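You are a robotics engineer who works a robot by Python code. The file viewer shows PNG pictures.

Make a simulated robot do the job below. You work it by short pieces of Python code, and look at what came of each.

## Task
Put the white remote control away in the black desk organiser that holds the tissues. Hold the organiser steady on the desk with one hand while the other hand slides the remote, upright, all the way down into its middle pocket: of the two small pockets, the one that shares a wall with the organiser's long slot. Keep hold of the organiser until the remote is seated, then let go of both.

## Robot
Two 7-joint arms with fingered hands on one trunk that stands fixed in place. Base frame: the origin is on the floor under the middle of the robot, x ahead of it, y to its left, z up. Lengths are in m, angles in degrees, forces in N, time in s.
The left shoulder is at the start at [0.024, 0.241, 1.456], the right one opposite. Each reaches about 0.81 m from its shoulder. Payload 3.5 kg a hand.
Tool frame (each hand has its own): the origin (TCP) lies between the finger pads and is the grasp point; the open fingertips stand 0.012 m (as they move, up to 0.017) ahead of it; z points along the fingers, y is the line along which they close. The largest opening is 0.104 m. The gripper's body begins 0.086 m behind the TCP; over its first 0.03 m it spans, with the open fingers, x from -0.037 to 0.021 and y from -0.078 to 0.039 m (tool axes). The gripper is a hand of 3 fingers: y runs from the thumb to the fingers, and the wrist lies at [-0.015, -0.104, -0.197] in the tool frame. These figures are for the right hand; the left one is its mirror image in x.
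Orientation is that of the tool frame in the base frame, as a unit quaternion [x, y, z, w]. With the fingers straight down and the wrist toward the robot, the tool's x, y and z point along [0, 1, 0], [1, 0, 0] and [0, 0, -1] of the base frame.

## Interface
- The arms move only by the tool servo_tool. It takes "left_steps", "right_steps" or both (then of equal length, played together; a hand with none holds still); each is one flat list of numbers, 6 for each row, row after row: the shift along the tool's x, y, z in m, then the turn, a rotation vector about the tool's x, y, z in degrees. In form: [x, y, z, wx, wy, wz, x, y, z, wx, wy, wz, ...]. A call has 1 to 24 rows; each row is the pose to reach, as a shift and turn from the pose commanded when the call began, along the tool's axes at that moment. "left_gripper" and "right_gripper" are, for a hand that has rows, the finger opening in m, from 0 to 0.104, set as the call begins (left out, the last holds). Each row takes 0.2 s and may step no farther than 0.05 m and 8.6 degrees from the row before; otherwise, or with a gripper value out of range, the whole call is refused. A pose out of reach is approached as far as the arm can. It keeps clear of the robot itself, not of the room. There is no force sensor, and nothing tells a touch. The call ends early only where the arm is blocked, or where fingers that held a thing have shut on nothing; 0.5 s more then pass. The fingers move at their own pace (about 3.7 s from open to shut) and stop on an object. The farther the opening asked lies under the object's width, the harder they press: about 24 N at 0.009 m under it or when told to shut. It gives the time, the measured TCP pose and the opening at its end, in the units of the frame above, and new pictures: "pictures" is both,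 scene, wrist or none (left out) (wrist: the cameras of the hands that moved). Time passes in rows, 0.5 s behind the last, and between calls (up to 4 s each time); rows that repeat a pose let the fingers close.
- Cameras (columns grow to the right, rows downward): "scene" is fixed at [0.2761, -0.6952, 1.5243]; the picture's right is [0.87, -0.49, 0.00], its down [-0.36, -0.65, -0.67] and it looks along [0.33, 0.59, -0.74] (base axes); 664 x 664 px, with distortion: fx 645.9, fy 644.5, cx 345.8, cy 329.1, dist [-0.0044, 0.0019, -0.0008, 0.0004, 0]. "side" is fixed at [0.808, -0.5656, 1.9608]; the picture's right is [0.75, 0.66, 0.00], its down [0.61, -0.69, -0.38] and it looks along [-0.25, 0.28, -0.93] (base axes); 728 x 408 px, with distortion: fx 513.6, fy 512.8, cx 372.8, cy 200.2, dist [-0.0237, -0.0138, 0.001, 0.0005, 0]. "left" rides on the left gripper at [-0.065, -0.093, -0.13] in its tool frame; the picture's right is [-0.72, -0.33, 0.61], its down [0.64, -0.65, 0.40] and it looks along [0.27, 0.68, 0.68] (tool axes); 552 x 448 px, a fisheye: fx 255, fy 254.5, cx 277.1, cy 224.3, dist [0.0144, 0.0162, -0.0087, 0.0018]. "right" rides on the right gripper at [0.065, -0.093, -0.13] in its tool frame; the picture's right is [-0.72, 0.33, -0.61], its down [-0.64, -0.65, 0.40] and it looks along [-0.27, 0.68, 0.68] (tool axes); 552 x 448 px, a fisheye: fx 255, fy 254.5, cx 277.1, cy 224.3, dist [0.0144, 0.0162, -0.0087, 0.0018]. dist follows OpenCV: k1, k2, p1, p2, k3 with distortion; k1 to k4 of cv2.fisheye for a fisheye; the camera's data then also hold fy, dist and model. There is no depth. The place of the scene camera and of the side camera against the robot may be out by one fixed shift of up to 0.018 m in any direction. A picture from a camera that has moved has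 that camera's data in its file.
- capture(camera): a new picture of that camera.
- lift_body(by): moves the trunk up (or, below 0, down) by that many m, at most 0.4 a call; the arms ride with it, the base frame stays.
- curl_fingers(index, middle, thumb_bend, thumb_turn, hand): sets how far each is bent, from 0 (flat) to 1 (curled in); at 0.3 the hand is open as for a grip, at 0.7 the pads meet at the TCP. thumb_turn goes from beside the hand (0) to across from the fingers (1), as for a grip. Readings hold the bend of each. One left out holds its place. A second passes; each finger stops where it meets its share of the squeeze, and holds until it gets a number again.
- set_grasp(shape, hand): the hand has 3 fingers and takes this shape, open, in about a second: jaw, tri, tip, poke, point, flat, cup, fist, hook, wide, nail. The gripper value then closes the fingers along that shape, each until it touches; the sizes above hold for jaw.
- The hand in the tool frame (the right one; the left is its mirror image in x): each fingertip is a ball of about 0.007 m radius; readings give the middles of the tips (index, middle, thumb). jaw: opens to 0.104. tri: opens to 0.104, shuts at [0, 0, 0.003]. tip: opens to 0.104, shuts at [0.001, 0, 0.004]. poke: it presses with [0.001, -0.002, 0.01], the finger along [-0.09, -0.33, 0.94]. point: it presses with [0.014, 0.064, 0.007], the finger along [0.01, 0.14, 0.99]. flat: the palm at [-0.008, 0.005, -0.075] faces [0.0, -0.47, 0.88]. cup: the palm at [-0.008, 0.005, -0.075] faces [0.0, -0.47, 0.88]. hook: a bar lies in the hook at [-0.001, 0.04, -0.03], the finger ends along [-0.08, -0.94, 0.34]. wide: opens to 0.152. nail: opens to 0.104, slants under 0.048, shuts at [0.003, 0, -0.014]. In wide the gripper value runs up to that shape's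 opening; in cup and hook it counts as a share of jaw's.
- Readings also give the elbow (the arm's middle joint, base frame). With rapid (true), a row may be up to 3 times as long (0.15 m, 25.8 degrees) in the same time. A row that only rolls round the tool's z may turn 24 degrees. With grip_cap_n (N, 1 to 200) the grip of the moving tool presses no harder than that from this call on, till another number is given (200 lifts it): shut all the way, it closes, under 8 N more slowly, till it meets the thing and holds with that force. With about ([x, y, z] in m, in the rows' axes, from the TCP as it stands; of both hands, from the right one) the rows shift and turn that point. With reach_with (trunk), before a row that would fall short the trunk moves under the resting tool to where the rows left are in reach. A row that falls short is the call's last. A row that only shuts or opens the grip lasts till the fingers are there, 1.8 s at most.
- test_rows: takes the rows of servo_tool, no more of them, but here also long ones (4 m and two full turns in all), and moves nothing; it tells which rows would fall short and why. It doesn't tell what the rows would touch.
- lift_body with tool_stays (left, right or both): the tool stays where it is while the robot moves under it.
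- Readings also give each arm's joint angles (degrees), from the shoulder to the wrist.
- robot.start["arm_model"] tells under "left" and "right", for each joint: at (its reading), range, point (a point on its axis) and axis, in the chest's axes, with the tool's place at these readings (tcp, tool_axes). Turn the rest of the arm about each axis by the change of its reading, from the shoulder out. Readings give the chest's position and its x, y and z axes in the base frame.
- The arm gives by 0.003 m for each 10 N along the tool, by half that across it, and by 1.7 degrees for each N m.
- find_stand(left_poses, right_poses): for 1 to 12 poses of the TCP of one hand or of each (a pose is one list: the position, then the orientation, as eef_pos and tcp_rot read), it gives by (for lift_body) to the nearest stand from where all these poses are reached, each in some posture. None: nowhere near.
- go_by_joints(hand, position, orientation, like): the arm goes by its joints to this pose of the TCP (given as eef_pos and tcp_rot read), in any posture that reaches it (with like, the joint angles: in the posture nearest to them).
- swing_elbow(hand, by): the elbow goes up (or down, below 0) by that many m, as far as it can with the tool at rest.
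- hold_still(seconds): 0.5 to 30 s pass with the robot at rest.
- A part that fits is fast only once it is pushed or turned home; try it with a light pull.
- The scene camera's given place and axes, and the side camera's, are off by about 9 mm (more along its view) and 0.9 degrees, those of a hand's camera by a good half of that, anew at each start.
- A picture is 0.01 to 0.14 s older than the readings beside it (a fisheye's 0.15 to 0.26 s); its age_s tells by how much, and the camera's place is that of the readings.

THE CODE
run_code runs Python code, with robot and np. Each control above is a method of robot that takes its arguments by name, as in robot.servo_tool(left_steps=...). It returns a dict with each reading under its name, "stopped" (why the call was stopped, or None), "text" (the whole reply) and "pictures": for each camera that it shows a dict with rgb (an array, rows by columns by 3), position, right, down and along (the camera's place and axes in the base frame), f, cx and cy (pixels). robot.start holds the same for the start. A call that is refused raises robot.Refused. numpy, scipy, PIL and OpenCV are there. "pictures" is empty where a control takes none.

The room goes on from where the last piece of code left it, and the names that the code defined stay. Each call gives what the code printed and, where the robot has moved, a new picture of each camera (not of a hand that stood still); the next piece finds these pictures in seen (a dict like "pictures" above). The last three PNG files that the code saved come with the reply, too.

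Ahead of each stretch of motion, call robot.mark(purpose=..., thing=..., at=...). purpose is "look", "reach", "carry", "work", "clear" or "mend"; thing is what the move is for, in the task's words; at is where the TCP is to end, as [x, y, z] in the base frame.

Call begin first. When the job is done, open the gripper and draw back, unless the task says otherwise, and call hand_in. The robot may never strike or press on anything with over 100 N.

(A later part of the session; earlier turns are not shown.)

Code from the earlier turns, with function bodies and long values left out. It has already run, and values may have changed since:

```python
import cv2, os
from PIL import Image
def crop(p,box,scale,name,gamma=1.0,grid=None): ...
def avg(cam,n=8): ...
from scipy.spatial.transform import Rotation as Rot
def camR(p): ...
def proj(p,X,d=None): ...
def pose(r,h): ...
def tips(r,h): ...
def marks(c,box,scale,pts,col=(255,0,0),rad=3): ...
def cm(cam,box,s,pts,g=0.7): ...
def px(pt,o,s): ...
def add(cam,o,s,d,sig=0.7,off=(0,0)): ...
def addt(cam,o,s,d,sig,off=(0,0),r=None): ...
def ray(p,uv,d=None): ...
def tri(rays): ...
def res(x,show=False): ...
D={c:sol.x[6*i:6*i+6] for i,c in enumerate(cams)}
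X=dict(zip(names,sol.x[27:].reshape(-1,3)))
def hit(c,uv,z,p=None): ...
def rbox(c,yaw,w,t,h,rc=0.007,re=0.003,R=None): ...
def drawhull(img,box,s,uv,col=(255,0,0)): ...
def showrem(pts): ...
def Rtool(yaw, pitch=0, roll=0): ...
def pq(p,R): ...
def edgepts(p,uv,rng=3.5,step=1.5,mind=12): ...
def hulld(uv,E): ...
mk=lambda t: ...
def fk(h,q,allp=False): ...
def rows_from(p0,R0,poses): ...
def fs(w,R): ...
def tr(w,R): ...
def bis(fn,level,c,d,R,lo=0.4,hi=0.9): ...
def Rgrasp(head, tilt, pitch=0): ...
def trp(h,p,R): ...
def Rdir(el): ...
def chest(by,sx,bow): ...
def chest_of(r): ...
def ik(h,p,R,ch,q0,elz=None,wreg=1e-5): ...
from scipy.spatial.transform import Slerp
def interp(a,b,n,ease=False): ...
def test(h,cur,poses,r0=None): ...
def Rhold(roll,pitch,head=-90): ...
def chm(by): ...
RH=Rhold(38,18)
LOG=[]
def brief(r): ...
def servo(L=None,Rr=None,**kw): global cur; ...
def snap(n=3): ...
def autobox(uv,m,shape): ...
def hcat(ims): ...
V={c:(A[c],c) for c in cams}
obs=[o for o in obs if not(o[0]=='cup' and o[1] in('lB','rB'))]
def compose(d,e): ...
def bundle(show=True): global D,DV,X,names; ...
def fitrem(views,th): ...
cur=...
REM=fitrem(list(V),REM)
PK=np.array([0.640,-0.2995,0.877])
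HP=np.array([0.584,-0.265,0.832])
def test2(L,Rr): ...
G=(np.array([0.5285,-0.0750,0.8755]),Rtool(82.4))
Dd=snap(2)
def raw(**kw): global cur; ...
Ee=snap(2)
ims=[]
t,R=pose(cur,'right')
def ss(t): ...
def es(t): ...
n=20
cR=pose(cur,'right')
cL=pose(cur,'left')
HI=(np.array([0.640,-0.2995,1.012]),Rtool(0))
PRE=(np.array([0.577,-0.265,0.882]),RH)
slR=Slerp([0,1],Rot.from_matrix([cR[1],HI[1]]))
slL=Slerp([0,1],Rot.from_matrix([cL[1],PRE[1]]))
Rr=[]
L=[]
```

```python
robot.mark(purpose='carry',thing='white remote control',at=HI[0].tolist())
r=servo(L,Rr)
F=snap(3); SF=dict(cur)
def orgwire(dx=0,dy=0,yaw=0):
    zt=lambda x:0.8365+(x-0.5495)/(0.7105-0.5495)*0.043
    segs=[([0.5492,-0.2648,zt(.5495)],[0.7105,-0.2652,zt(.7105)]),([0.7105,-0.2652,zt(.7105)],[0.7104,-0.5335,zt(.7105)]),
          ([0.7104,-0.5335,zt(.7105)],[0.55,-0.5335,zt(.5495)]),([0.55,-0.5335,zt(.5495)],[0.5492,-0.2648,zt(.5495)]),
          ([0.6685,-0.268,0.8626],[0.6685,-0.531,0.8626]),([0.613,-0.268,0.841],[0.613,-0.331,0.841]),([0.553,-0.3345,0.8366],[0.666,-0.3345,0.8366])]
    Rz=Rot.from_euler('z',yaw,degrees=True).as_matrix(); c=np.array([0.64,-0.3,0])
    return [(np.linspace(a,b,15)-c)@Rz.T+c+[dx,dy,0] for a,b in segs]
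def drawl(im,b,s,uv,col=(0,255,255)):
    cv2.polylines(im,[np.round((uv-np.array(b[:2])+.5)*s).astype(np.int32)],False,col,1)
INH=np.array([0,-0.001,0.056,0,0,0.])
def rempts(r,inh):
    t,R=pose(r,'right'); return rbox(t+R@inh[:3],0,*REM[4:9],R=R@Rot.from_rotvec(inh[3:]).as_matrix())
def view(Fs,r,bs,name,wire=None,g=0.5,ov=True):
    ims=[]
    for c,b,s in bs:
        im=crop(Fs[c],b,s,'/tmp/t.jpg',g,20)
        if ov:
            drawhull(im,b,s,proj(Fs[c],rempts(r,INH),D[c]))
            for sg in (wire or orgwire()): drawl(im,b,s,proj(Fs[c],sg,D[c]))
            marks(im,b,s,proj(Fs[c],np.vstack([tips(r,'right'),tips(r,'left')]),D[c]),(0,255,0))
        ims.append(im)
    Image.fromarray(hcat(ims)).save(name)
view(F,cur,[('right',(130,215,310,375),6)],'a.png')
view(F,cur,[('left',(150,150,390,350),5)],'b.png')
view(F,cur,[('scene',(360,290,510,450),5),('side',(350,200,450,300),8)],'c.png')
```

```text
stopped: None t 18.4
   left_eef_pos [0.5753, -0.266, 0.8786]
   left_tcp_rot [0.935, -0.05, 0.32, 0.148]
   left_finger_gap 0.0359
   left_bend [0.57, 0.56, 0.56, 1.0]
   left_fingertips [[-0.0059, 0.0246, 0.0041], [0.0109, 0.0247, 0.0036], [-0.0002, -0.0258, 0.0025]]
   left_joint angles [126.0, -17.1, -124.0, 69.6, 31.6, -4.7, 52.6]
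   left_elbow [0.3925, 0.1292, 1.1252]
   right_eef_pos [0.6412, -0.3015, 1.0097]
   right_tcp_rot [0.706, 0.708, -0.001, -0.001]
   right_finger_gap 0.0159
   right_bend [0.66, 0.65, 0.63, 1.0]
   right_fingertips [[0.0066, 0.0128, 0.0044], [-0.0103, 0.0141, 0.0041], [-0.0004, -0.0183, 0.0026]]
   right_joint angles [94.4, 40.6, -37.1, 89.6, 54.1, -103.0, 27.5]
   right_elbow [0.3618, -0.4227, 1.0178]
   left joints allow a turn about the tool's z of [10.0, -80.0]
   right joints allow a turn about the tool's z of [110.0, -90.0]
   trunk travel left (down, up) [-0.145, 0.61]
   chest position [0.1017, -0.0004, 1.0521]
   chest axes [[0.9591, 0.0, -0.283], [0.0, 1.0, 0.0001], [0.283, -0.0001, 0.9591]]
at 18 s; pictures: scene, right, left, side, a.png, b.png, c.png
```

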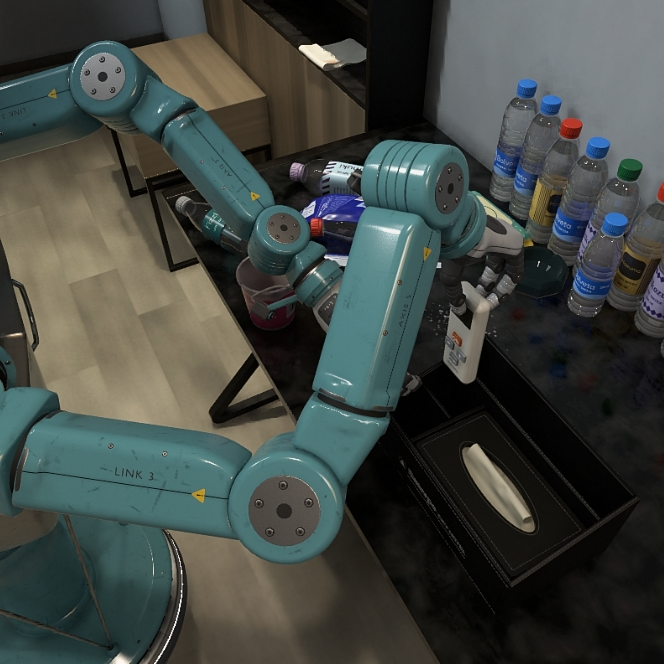

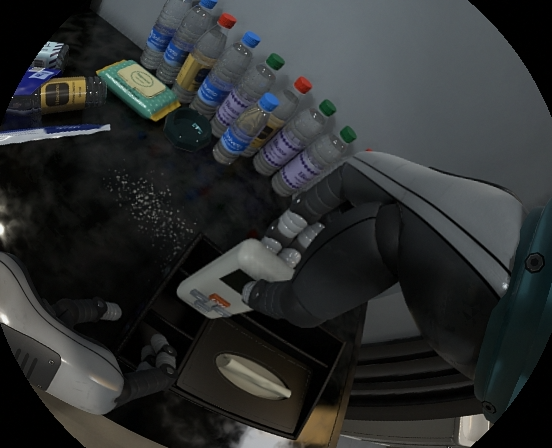

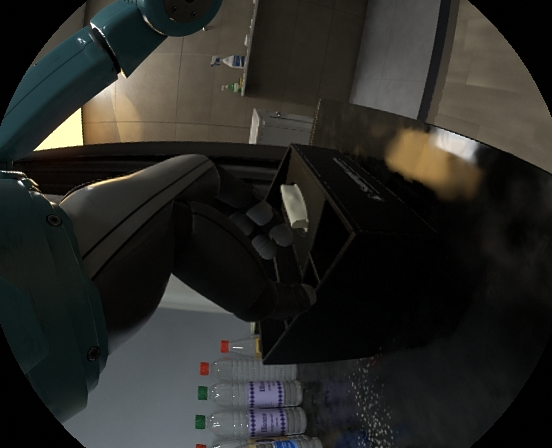

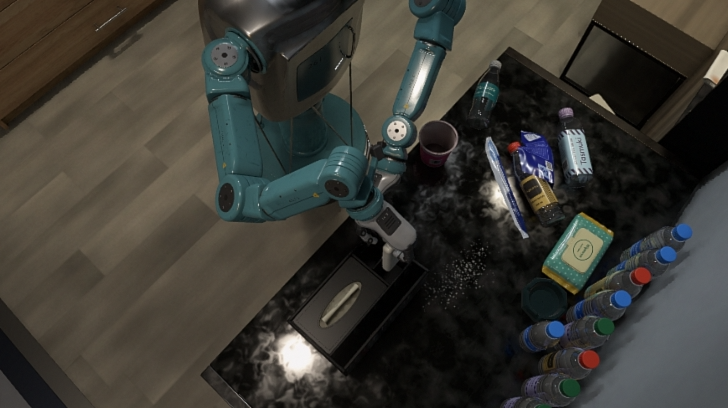

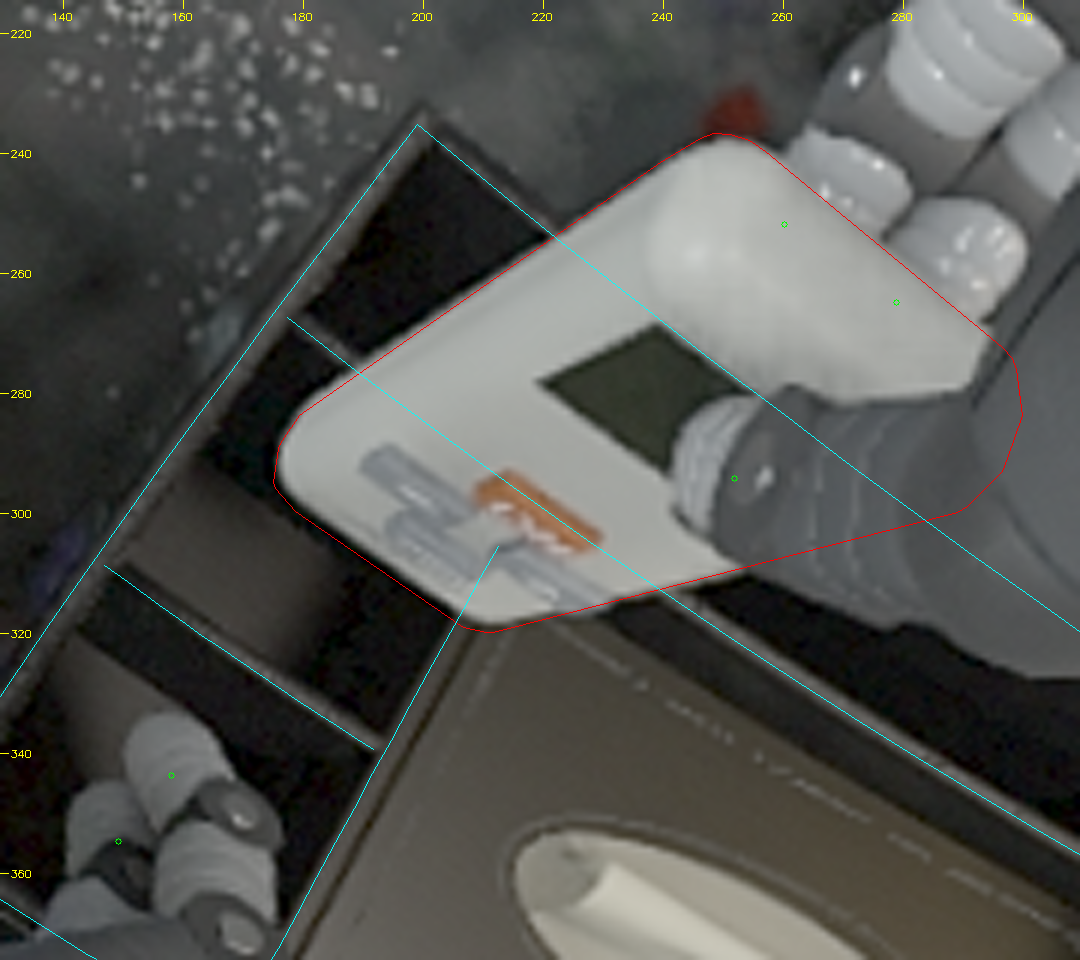

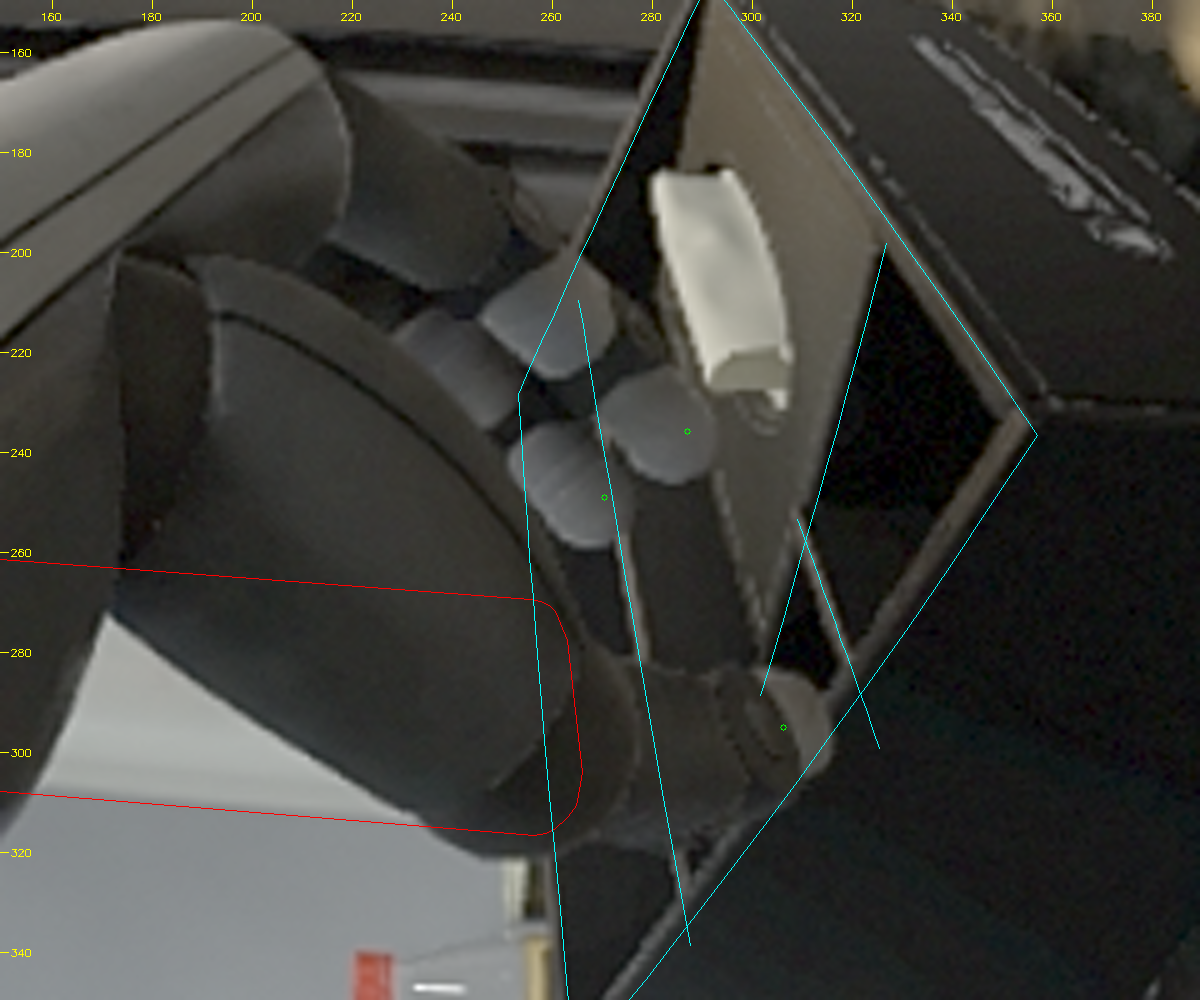

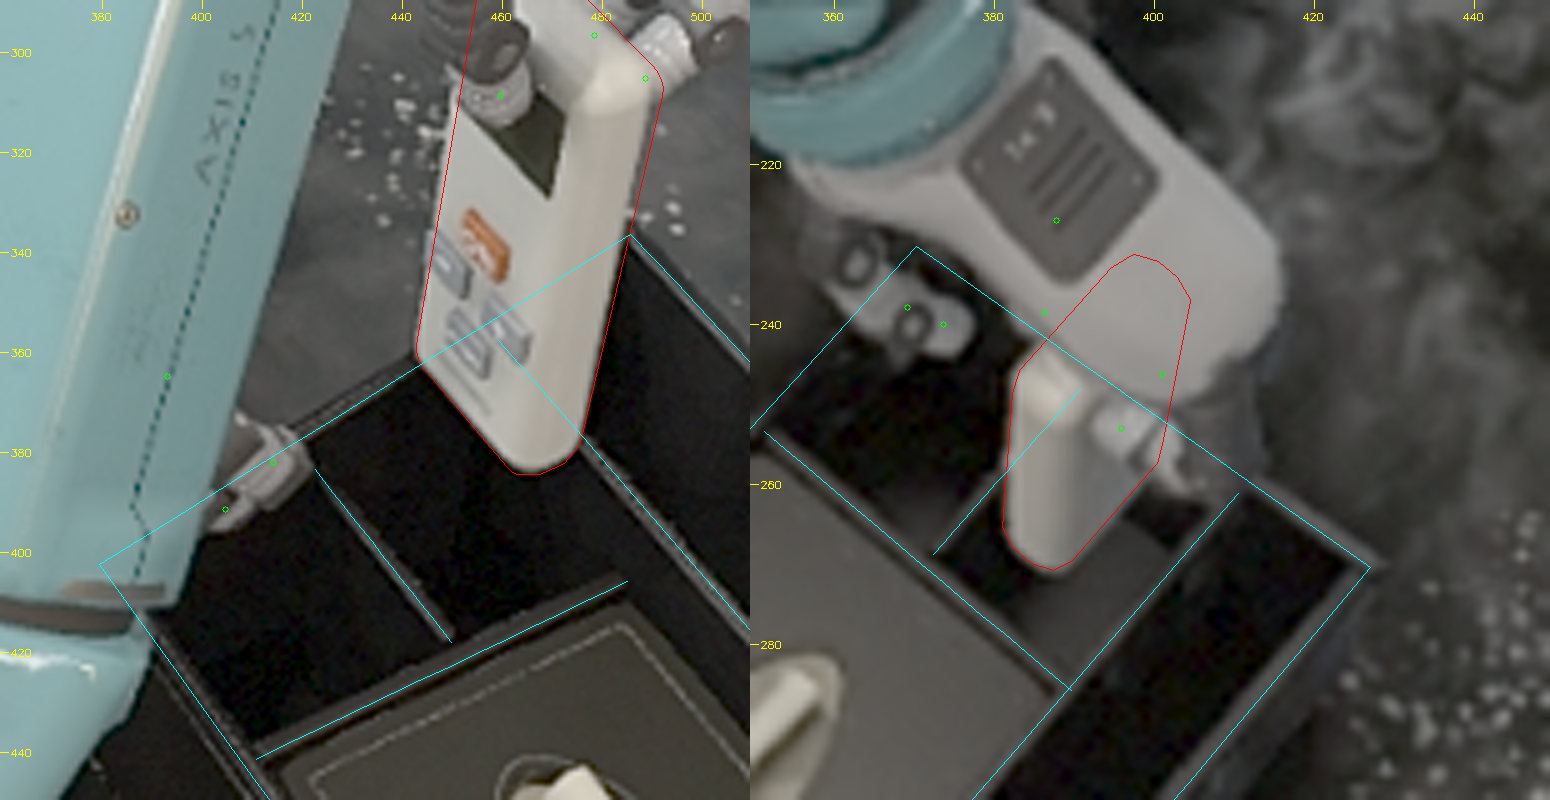

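```python
V['rF']=(F['right'],'right'); V['lF']=(F['left'],'left')
add('rC',(145,200),5,dict(sTL=(246,458),sBL=(194,484),sTR=(411,576),ON=(216,559)),0.7)
add('lC',(260,140),5,dict(FLt=(1083,257),FRt=(986,83)),0.8,(850,0))
add('rF',(130,215),6,dict(BLt=(425,122),SDr=(378,743)),0.7)
add('lF',(150,150),5,dict(FLt=(1023,413),SDr=(798,513)),0.8)
add('lF',(0,0),1,dict(FRt=(292.3,146)),1.0)
# cap centres in the new views
def capc(p,uv,rad=8):
    im=np.asarray(p['rgb'],float); u,v=uv
    for _ in range(3):
        yy,xx=np.mgrid[:im.shape[0],:im.shape[1]]; m=(xx-u)**2+(yy-v)**2<rad**2
        sat=(im.max(2)-im.min(2))/(im.max(2)+1); w=m*(sat>0.42)
        if w.sum()<20: return None
        u,v=(xx*w).sum()/w.sum(),(yy*w).sum()/w.sum()
    return np.array([u,v])
for k,ns,rad in (('rF',['c3','c4','c5','c6','c7','c8'],12),('lF',['c4','c5','c6','c7','c8'],10),('lC',['c2','c3','c4','c5','c6'],8),('rC',['c3','c4'],8)):
    for n in ns:
        uv=proj(V[k][0],X[n],D[V[k][1]])[0]
        if 8<uv[1]<438:
            q=capc(V[k][0],uv,rad)
            if q is not None: print(k,n,(q-uv).round(1)); obs.append((n,k,q,0.6))
addt('rF',(130,215),6,{('left',1):(172,760)},1.5,r=SF)
addt('side',(350,200),8,{('left',1):(950,329),('right',1):(1118,430)},1.0,(750,0),r=SF)
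bundle()
for k in ('rF','lF'): print(k,(camR(V[k][0])@(DV[k]-D[V[k][1]])[:3]*1000).round(1))
view(F,cur,[('right',(70,220,240,420),5),('left',(240,140,390,350),5)],'a.png',g=0.45)
view(F,cur,[('right',(70,220,240,420),5),('left',(240,140,390,350),5)],'b.png',g=0.45,ov=False)
```

```text
rF c3 [ 0.6 -0.4]
rF c4 [ 1.1 -0.4]
rF c5 [ 0.8 -0.1]
rF c6 [ 0.7 -0. ]
rF c7 [0.6 0. ]
rF c8 [0.7 0.4]
lF c7 [-0.5 -1.3]
lF c8 [-0.6 -1.4]
lC c3 [ 0.2 -0.2]
lC c4 [ 0.1 -0.1]
lC c5 [ 0.1 -0.2]
lC c6 [ 0.1 -0.3]
rC c3 [4.  7.6]
rC c4 [ 0.1 -1.4]
scene [-7.3 -1.4 12.5] [ 0.66 -0.52 -0.41]
side [ 3.2 -4.8 12.2] [0.41 0.43 0.66]
left [-3.   5.1 -2.8] [-0.41 -0.17 -0.21]
right [5.  1.2 6.8] [-0.56  0.11  0.19]
rms 0.8171876654066696
  out c3 rC [-3.3 -7.5]
  out c4 rC [0.5 1.4]
BLt [ 0.7105 -0.2662  0.8802]
BRb [ 0.7127 -0.5366  0.7516]
BRt [ 0.7098 -0.5343  0.8808]
CWb [ 0.6634 -0.3352  0.8375]
FLb [ 0.546  -0.2633  0.7554]
FLt [ 0.5485 -0.2657  0.8382]
FRb [ 0.5484 -0.5369  0.7477]
FRt [ 0.5498 -0.534   0.8365]
LDl [ 0.6679 -0.2698  0.8634]
LDr [ 0.6692 -0.5331  0.8598]
ON [ 0.5273 -0.088   0.82  ]
SDl [ 0.6122 -0.2708  0.8428]
SDr [ 0.6134 -0.3309  0.8411]
sBL [ 0.5095 -0.0854  0.8533]
sBR [ 0.5448 -0.09    0.8535]
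sTL [ 0.5096 -0.085   0.88  ]
sTR [ 0.5449 -0.0897  0.8793]
rF [-0.2 -0.1 -0. ]
lF [ 0.4  0.4 -0.1]
at 18 s; pictures: a.png, b.png
```

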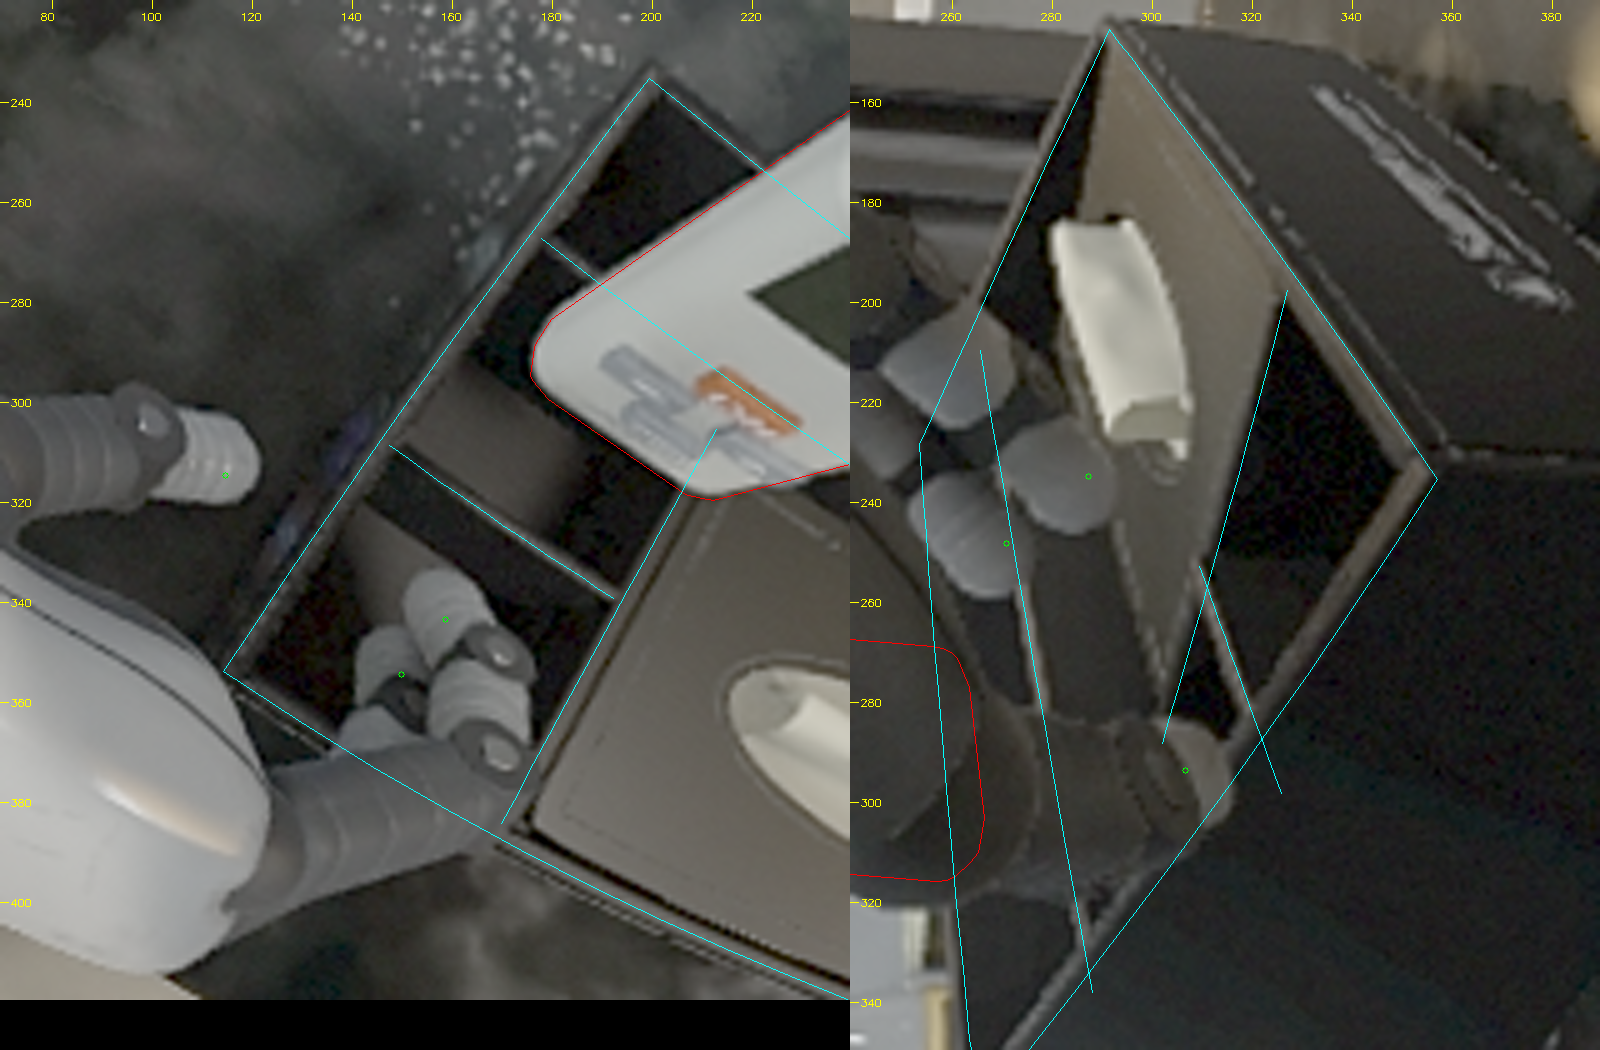

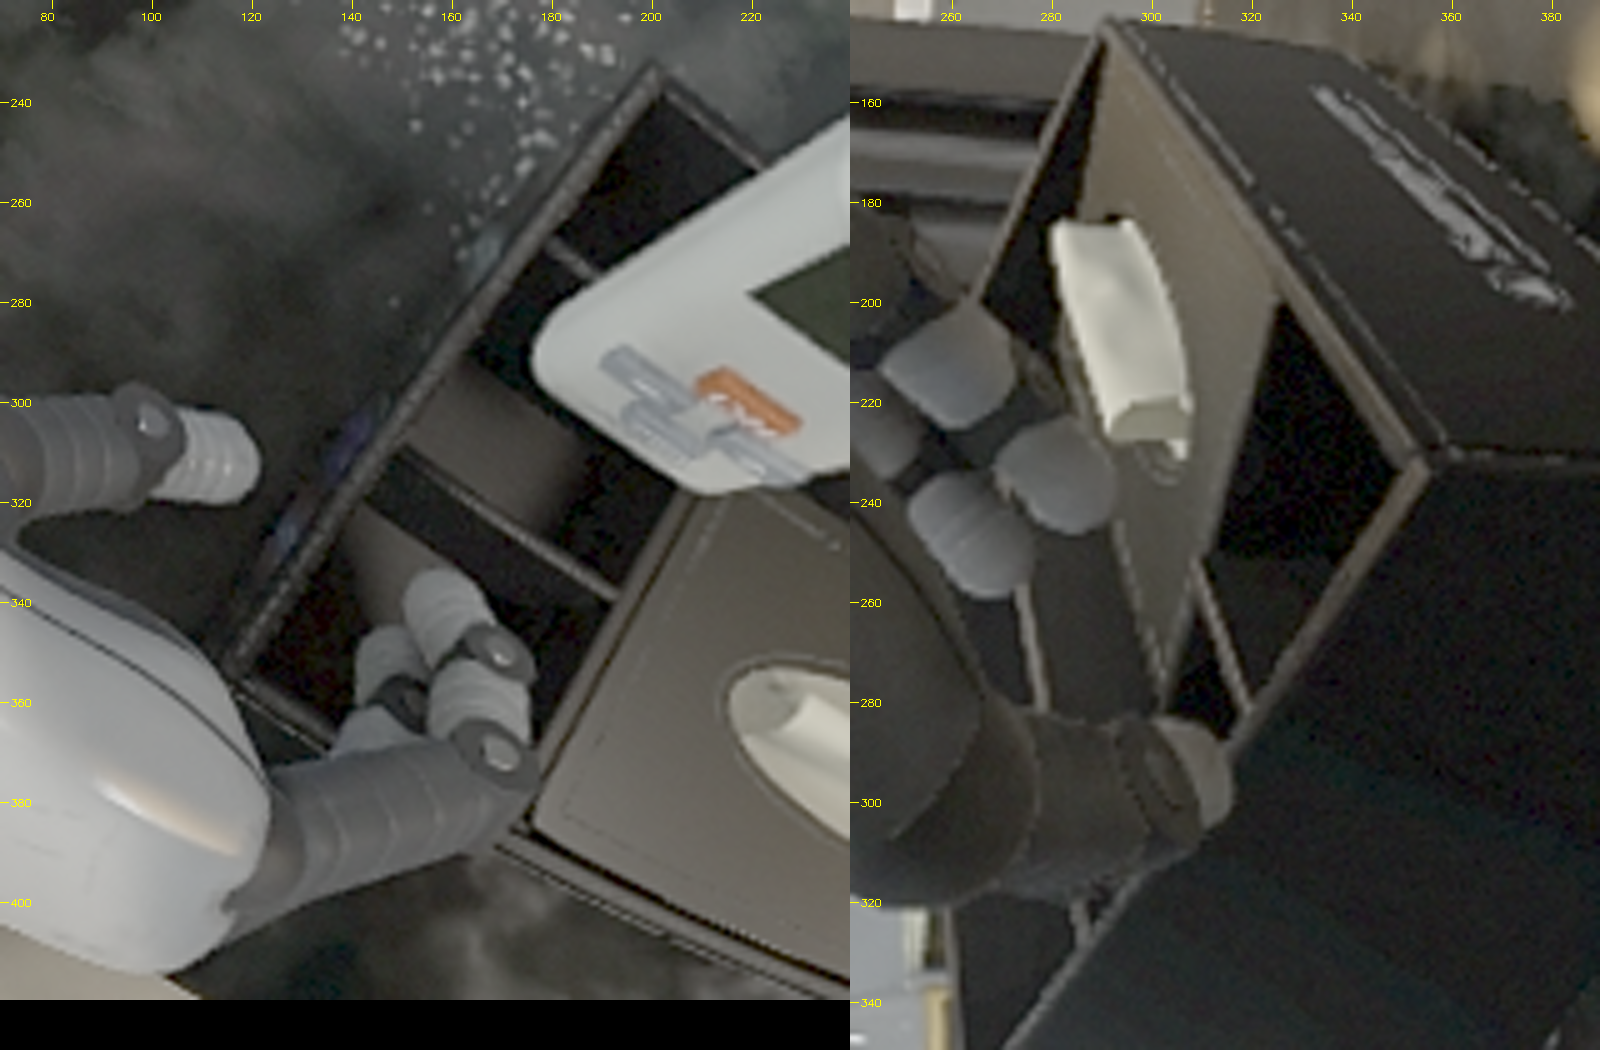

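```python
obs=[o for o in obs if not(o[1]=='rC' and o[0] in('c3','c4'))]
import io,contextlib
with contextlib.redirect_stdout(io.StringIO()): bundle()
print({n:X[n].round(4) for n in('FLt','BLt','CWb','SDr')})
def orgwire(dx=0,dy=0,yaw=0):
    segs=[([0.549,-0.266,0.838],[0.7105,-0.2662,0.8802]),([0.7105,-0.2662,0.8802],[0.7104,-0.534,0.8802]),
          ([0.7104,-0.534,0.8802],[0.5495,-0.534,0.8375]),([0.5495,-0.534,0.8375],[0.549,-0.266,0.838]),
          ([0.6685,-0.269,0.8634],[0.6685,-0.531,0.8634]),([0.613,-0.269,0.8418],[0.613,-0.333,0.8418]),([0.553,-0.3352,0.8375],[0.666,-0.3352,0.8375])]
    Rz=Rot.from_euler('z',yaw,degrees=True).as_matrix(); c=np.array([0.64,-0.3,0])
    return [(np.linspace(a,b,15)-c)@Rz.T+c+[dx,dy,0] for a,b in segs]
HP=np.array([0.5865,-0.2657,0.832])
robot.mark(purpose='reach',thing='black desk organiser',at=HP.tolist())
c=pose(cur,'left')
L=[(c[0]+(HP-c[0])*np.array([a,a,b]),c[1]) for a,b in ((0.3,0.2),(0.65,0.5),(0.9,0.8),(1,1))]
r=servo(L,None,left_gripper=0.024)
Gg=snap(3)
view(Gg,cur,[('right',(80,250,220,400),6),('left',(220,170,350,320),6)],'a.png',g=0.45)
print(tips(cur,'left').round(4))
```

```text
{'FLt': array([ 0.5486, -0.2658,  0.8382]), 'BLt': array([ 0.7105, -0.2662,  0.8802]), 'CWb': array([ 0.6634, -0.3353,  0.8375]), 'SDr': array([ 0.6134, -0.331 ,  0.8411])}
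stopped: None t 19.7
   left_eef_pos [0.5886, -0.2649, 0.8342]
   left_tcp_rot [0.934, -0.05, 0.321, 0.148]
   left_finger_gap 0.0226
   left_bend [0.61, 0.61, 0.61, 1.0]
   left_fingertips [[-0.0053, 0.0187, 0.0047], [0.0111, 0.0194, 0.0045], [0.0003, -0.02, 0.0031]]
   left_joint angles [116.0, -16.8, -122.2, 64.1, 35.9, -5.0, 38.8]
   left_elbow [0.4011, 0.1278, 1.0802]
   right_eef_pos [0.6411, -0.3013, 1.0098]
   right_tcp_rot [0.705, 0.709, -0.001, -0.001]
   right_finger_gap 0.0159
   right_bend [0.66, 0.65, 0.63, 1.0]
   right_fingertips [[0.0066, 0.0128, 0.0044], [-0.0103, 0.0141, 0.0041], [-0.0004, -0.0183, 0.0026]]
   right_joint angles [94.4, 40.6, -37.1, 89.6, 54.1, -103.0, 27.5]
   right_elbow [0.3618, -0.4227, 1.0178]
   left joints allow a turn about the tool's z of [10.0, -80.0]
   trunk travel left (down, up) [-0.146, 0.608]
   chest position [0.1017, -0.0003, 1.0521]
   chest axes [[0.9591, 0.0, -0.2831], [0.0, 1.0, 0.0], [0.2831, 0.0, 0.9591]]
[[ 0.5836 -0.2841  0.832 ]
 [ 0.5963 -0.2847  0.8424]
 [ 0.5944 -0.2468  0.8272]]
at 20 s; pictures: scene, left, side, a.png
```

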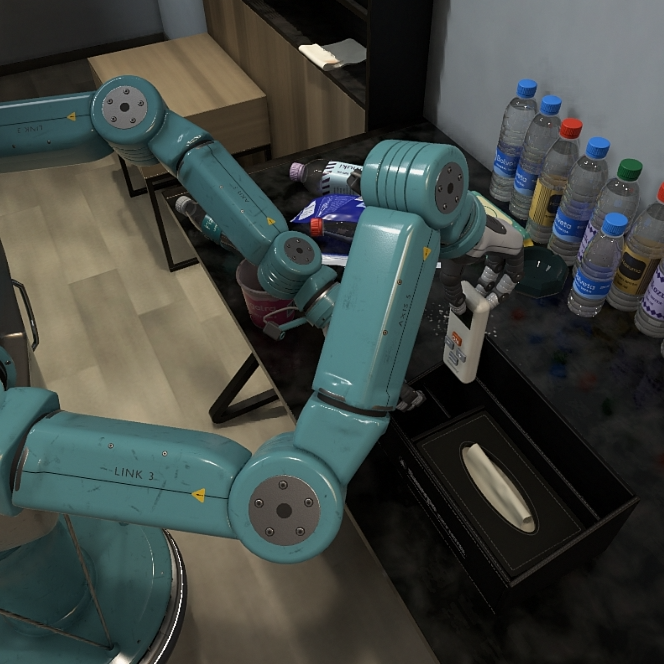

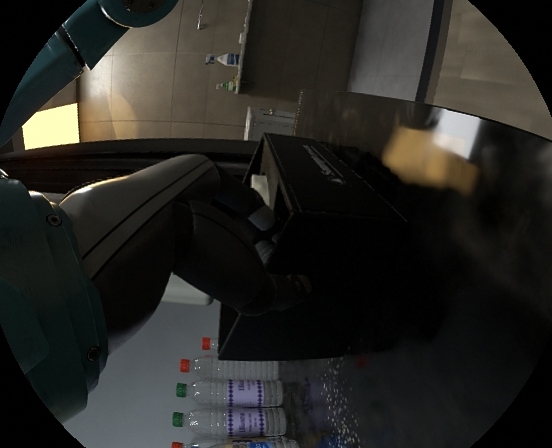

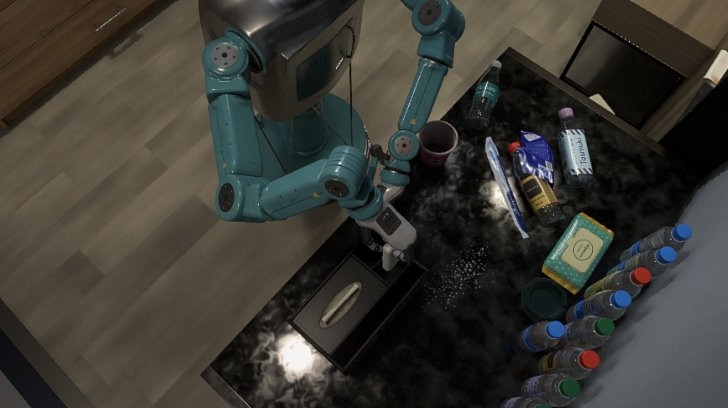

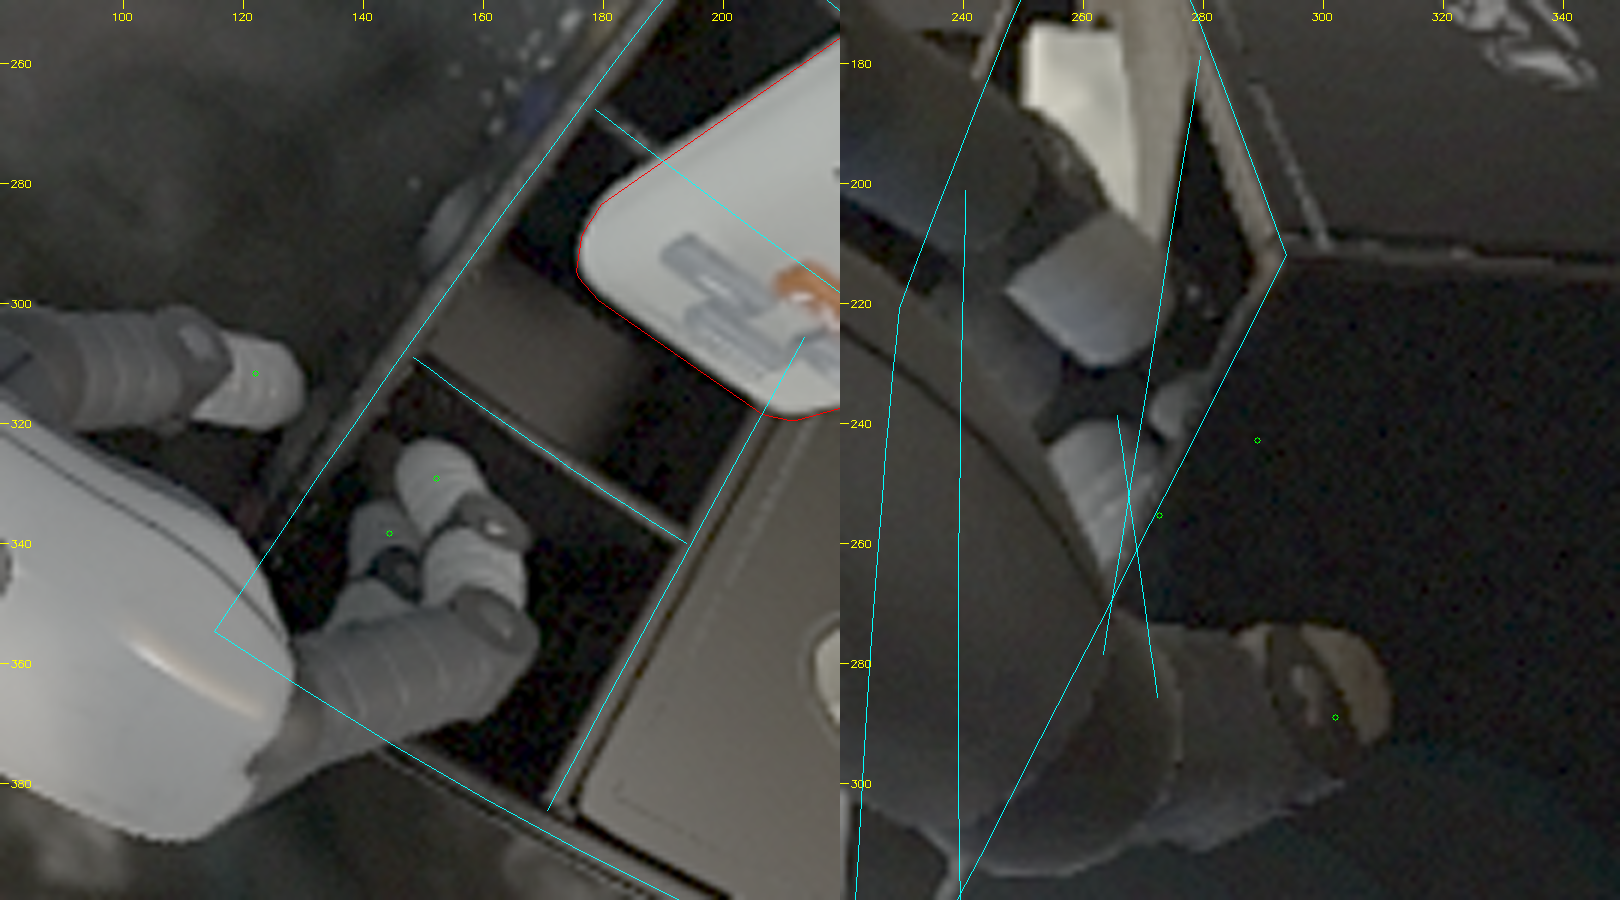

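```python
c=pose(cur,'left'); d=c[1].T@np.array([-0.002,-0.0005,-0.003])
r=raw(left_steps=([float(a) for a in d]+[0,0,0])*6,left_gripper=0.0,grip_cap_n=13)
Hh=snap(3); SH=dict(cur)
view(Hh,cur,[('right',(80,220,240,400),6),('left',(220,130,350,320),5)],'a.png',g=0.45)
view(Hh,cur,[('scene',(360,270,650,600),3),('side',(280,200,450,380),5)],'b.png')
print(tips(cur,'left').round(4))
```

```text
stopped: None t 21.4
   left_eef_pos [0.5866, -0.2659, 0.8312]
   left_tcp_rot [0.935, -0.049, 0.32, 0.148]
   left_finger_gap 0.0038
   left_bend [0.7, 0.7, 0.68, 1.0]
   left_fingertips [[-0.0047, 0.0068, 0.0042], [0.011, 0.0081, 0.0038], [-0.0001, -0.0101, 0.0029]]
   left_joint angles [115.4, -16.7, -122.0, 64.1, 35.4, -5.4, 38.6]
   left_elbow [0.4025, 0.1296, 1.0759]
   right_eef_pos [0.6412, -0.3013, 1.0097]
   right_tcp_rot [0.705, 0.709, -0.001, -0.001]
   right_finger_gap 0.0159
   right_bend [0.66, 0.65, 0.63, 1.0]
   right_fingertips [[0.0066, 0.0128, 0.0044], [-0.0103, 0.0141, 0.0041], [-0.0004, -0.0183, 0.0026]]
   right_joint angles [94.4, 40.6, -37.1, 89.6, 54.1, -103.0, 27.5]
   right_elbow [0.3618, -0.4227, 1.0178]
   left joints allow a turn about the tool's z of [10.0, -80.0]
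   trunk travel left (down, up) [-0.146, 0.608]
   chest position [0.1018, -0.0003, 1.0521]
   chest axes [[0.9591, 0.0, -0.2832], [0.0, 1.0, 0.0001], [0.2832, 0.0, 0.9591]]
[[ 0.5841 -0.2737  0.8268]
 [ 0.596  -0.2747  0.8371]
 [ 0.5901 -0.2572  0.8265]]
at 21 s; pictures: scene, left, side, a.png, b.png
```

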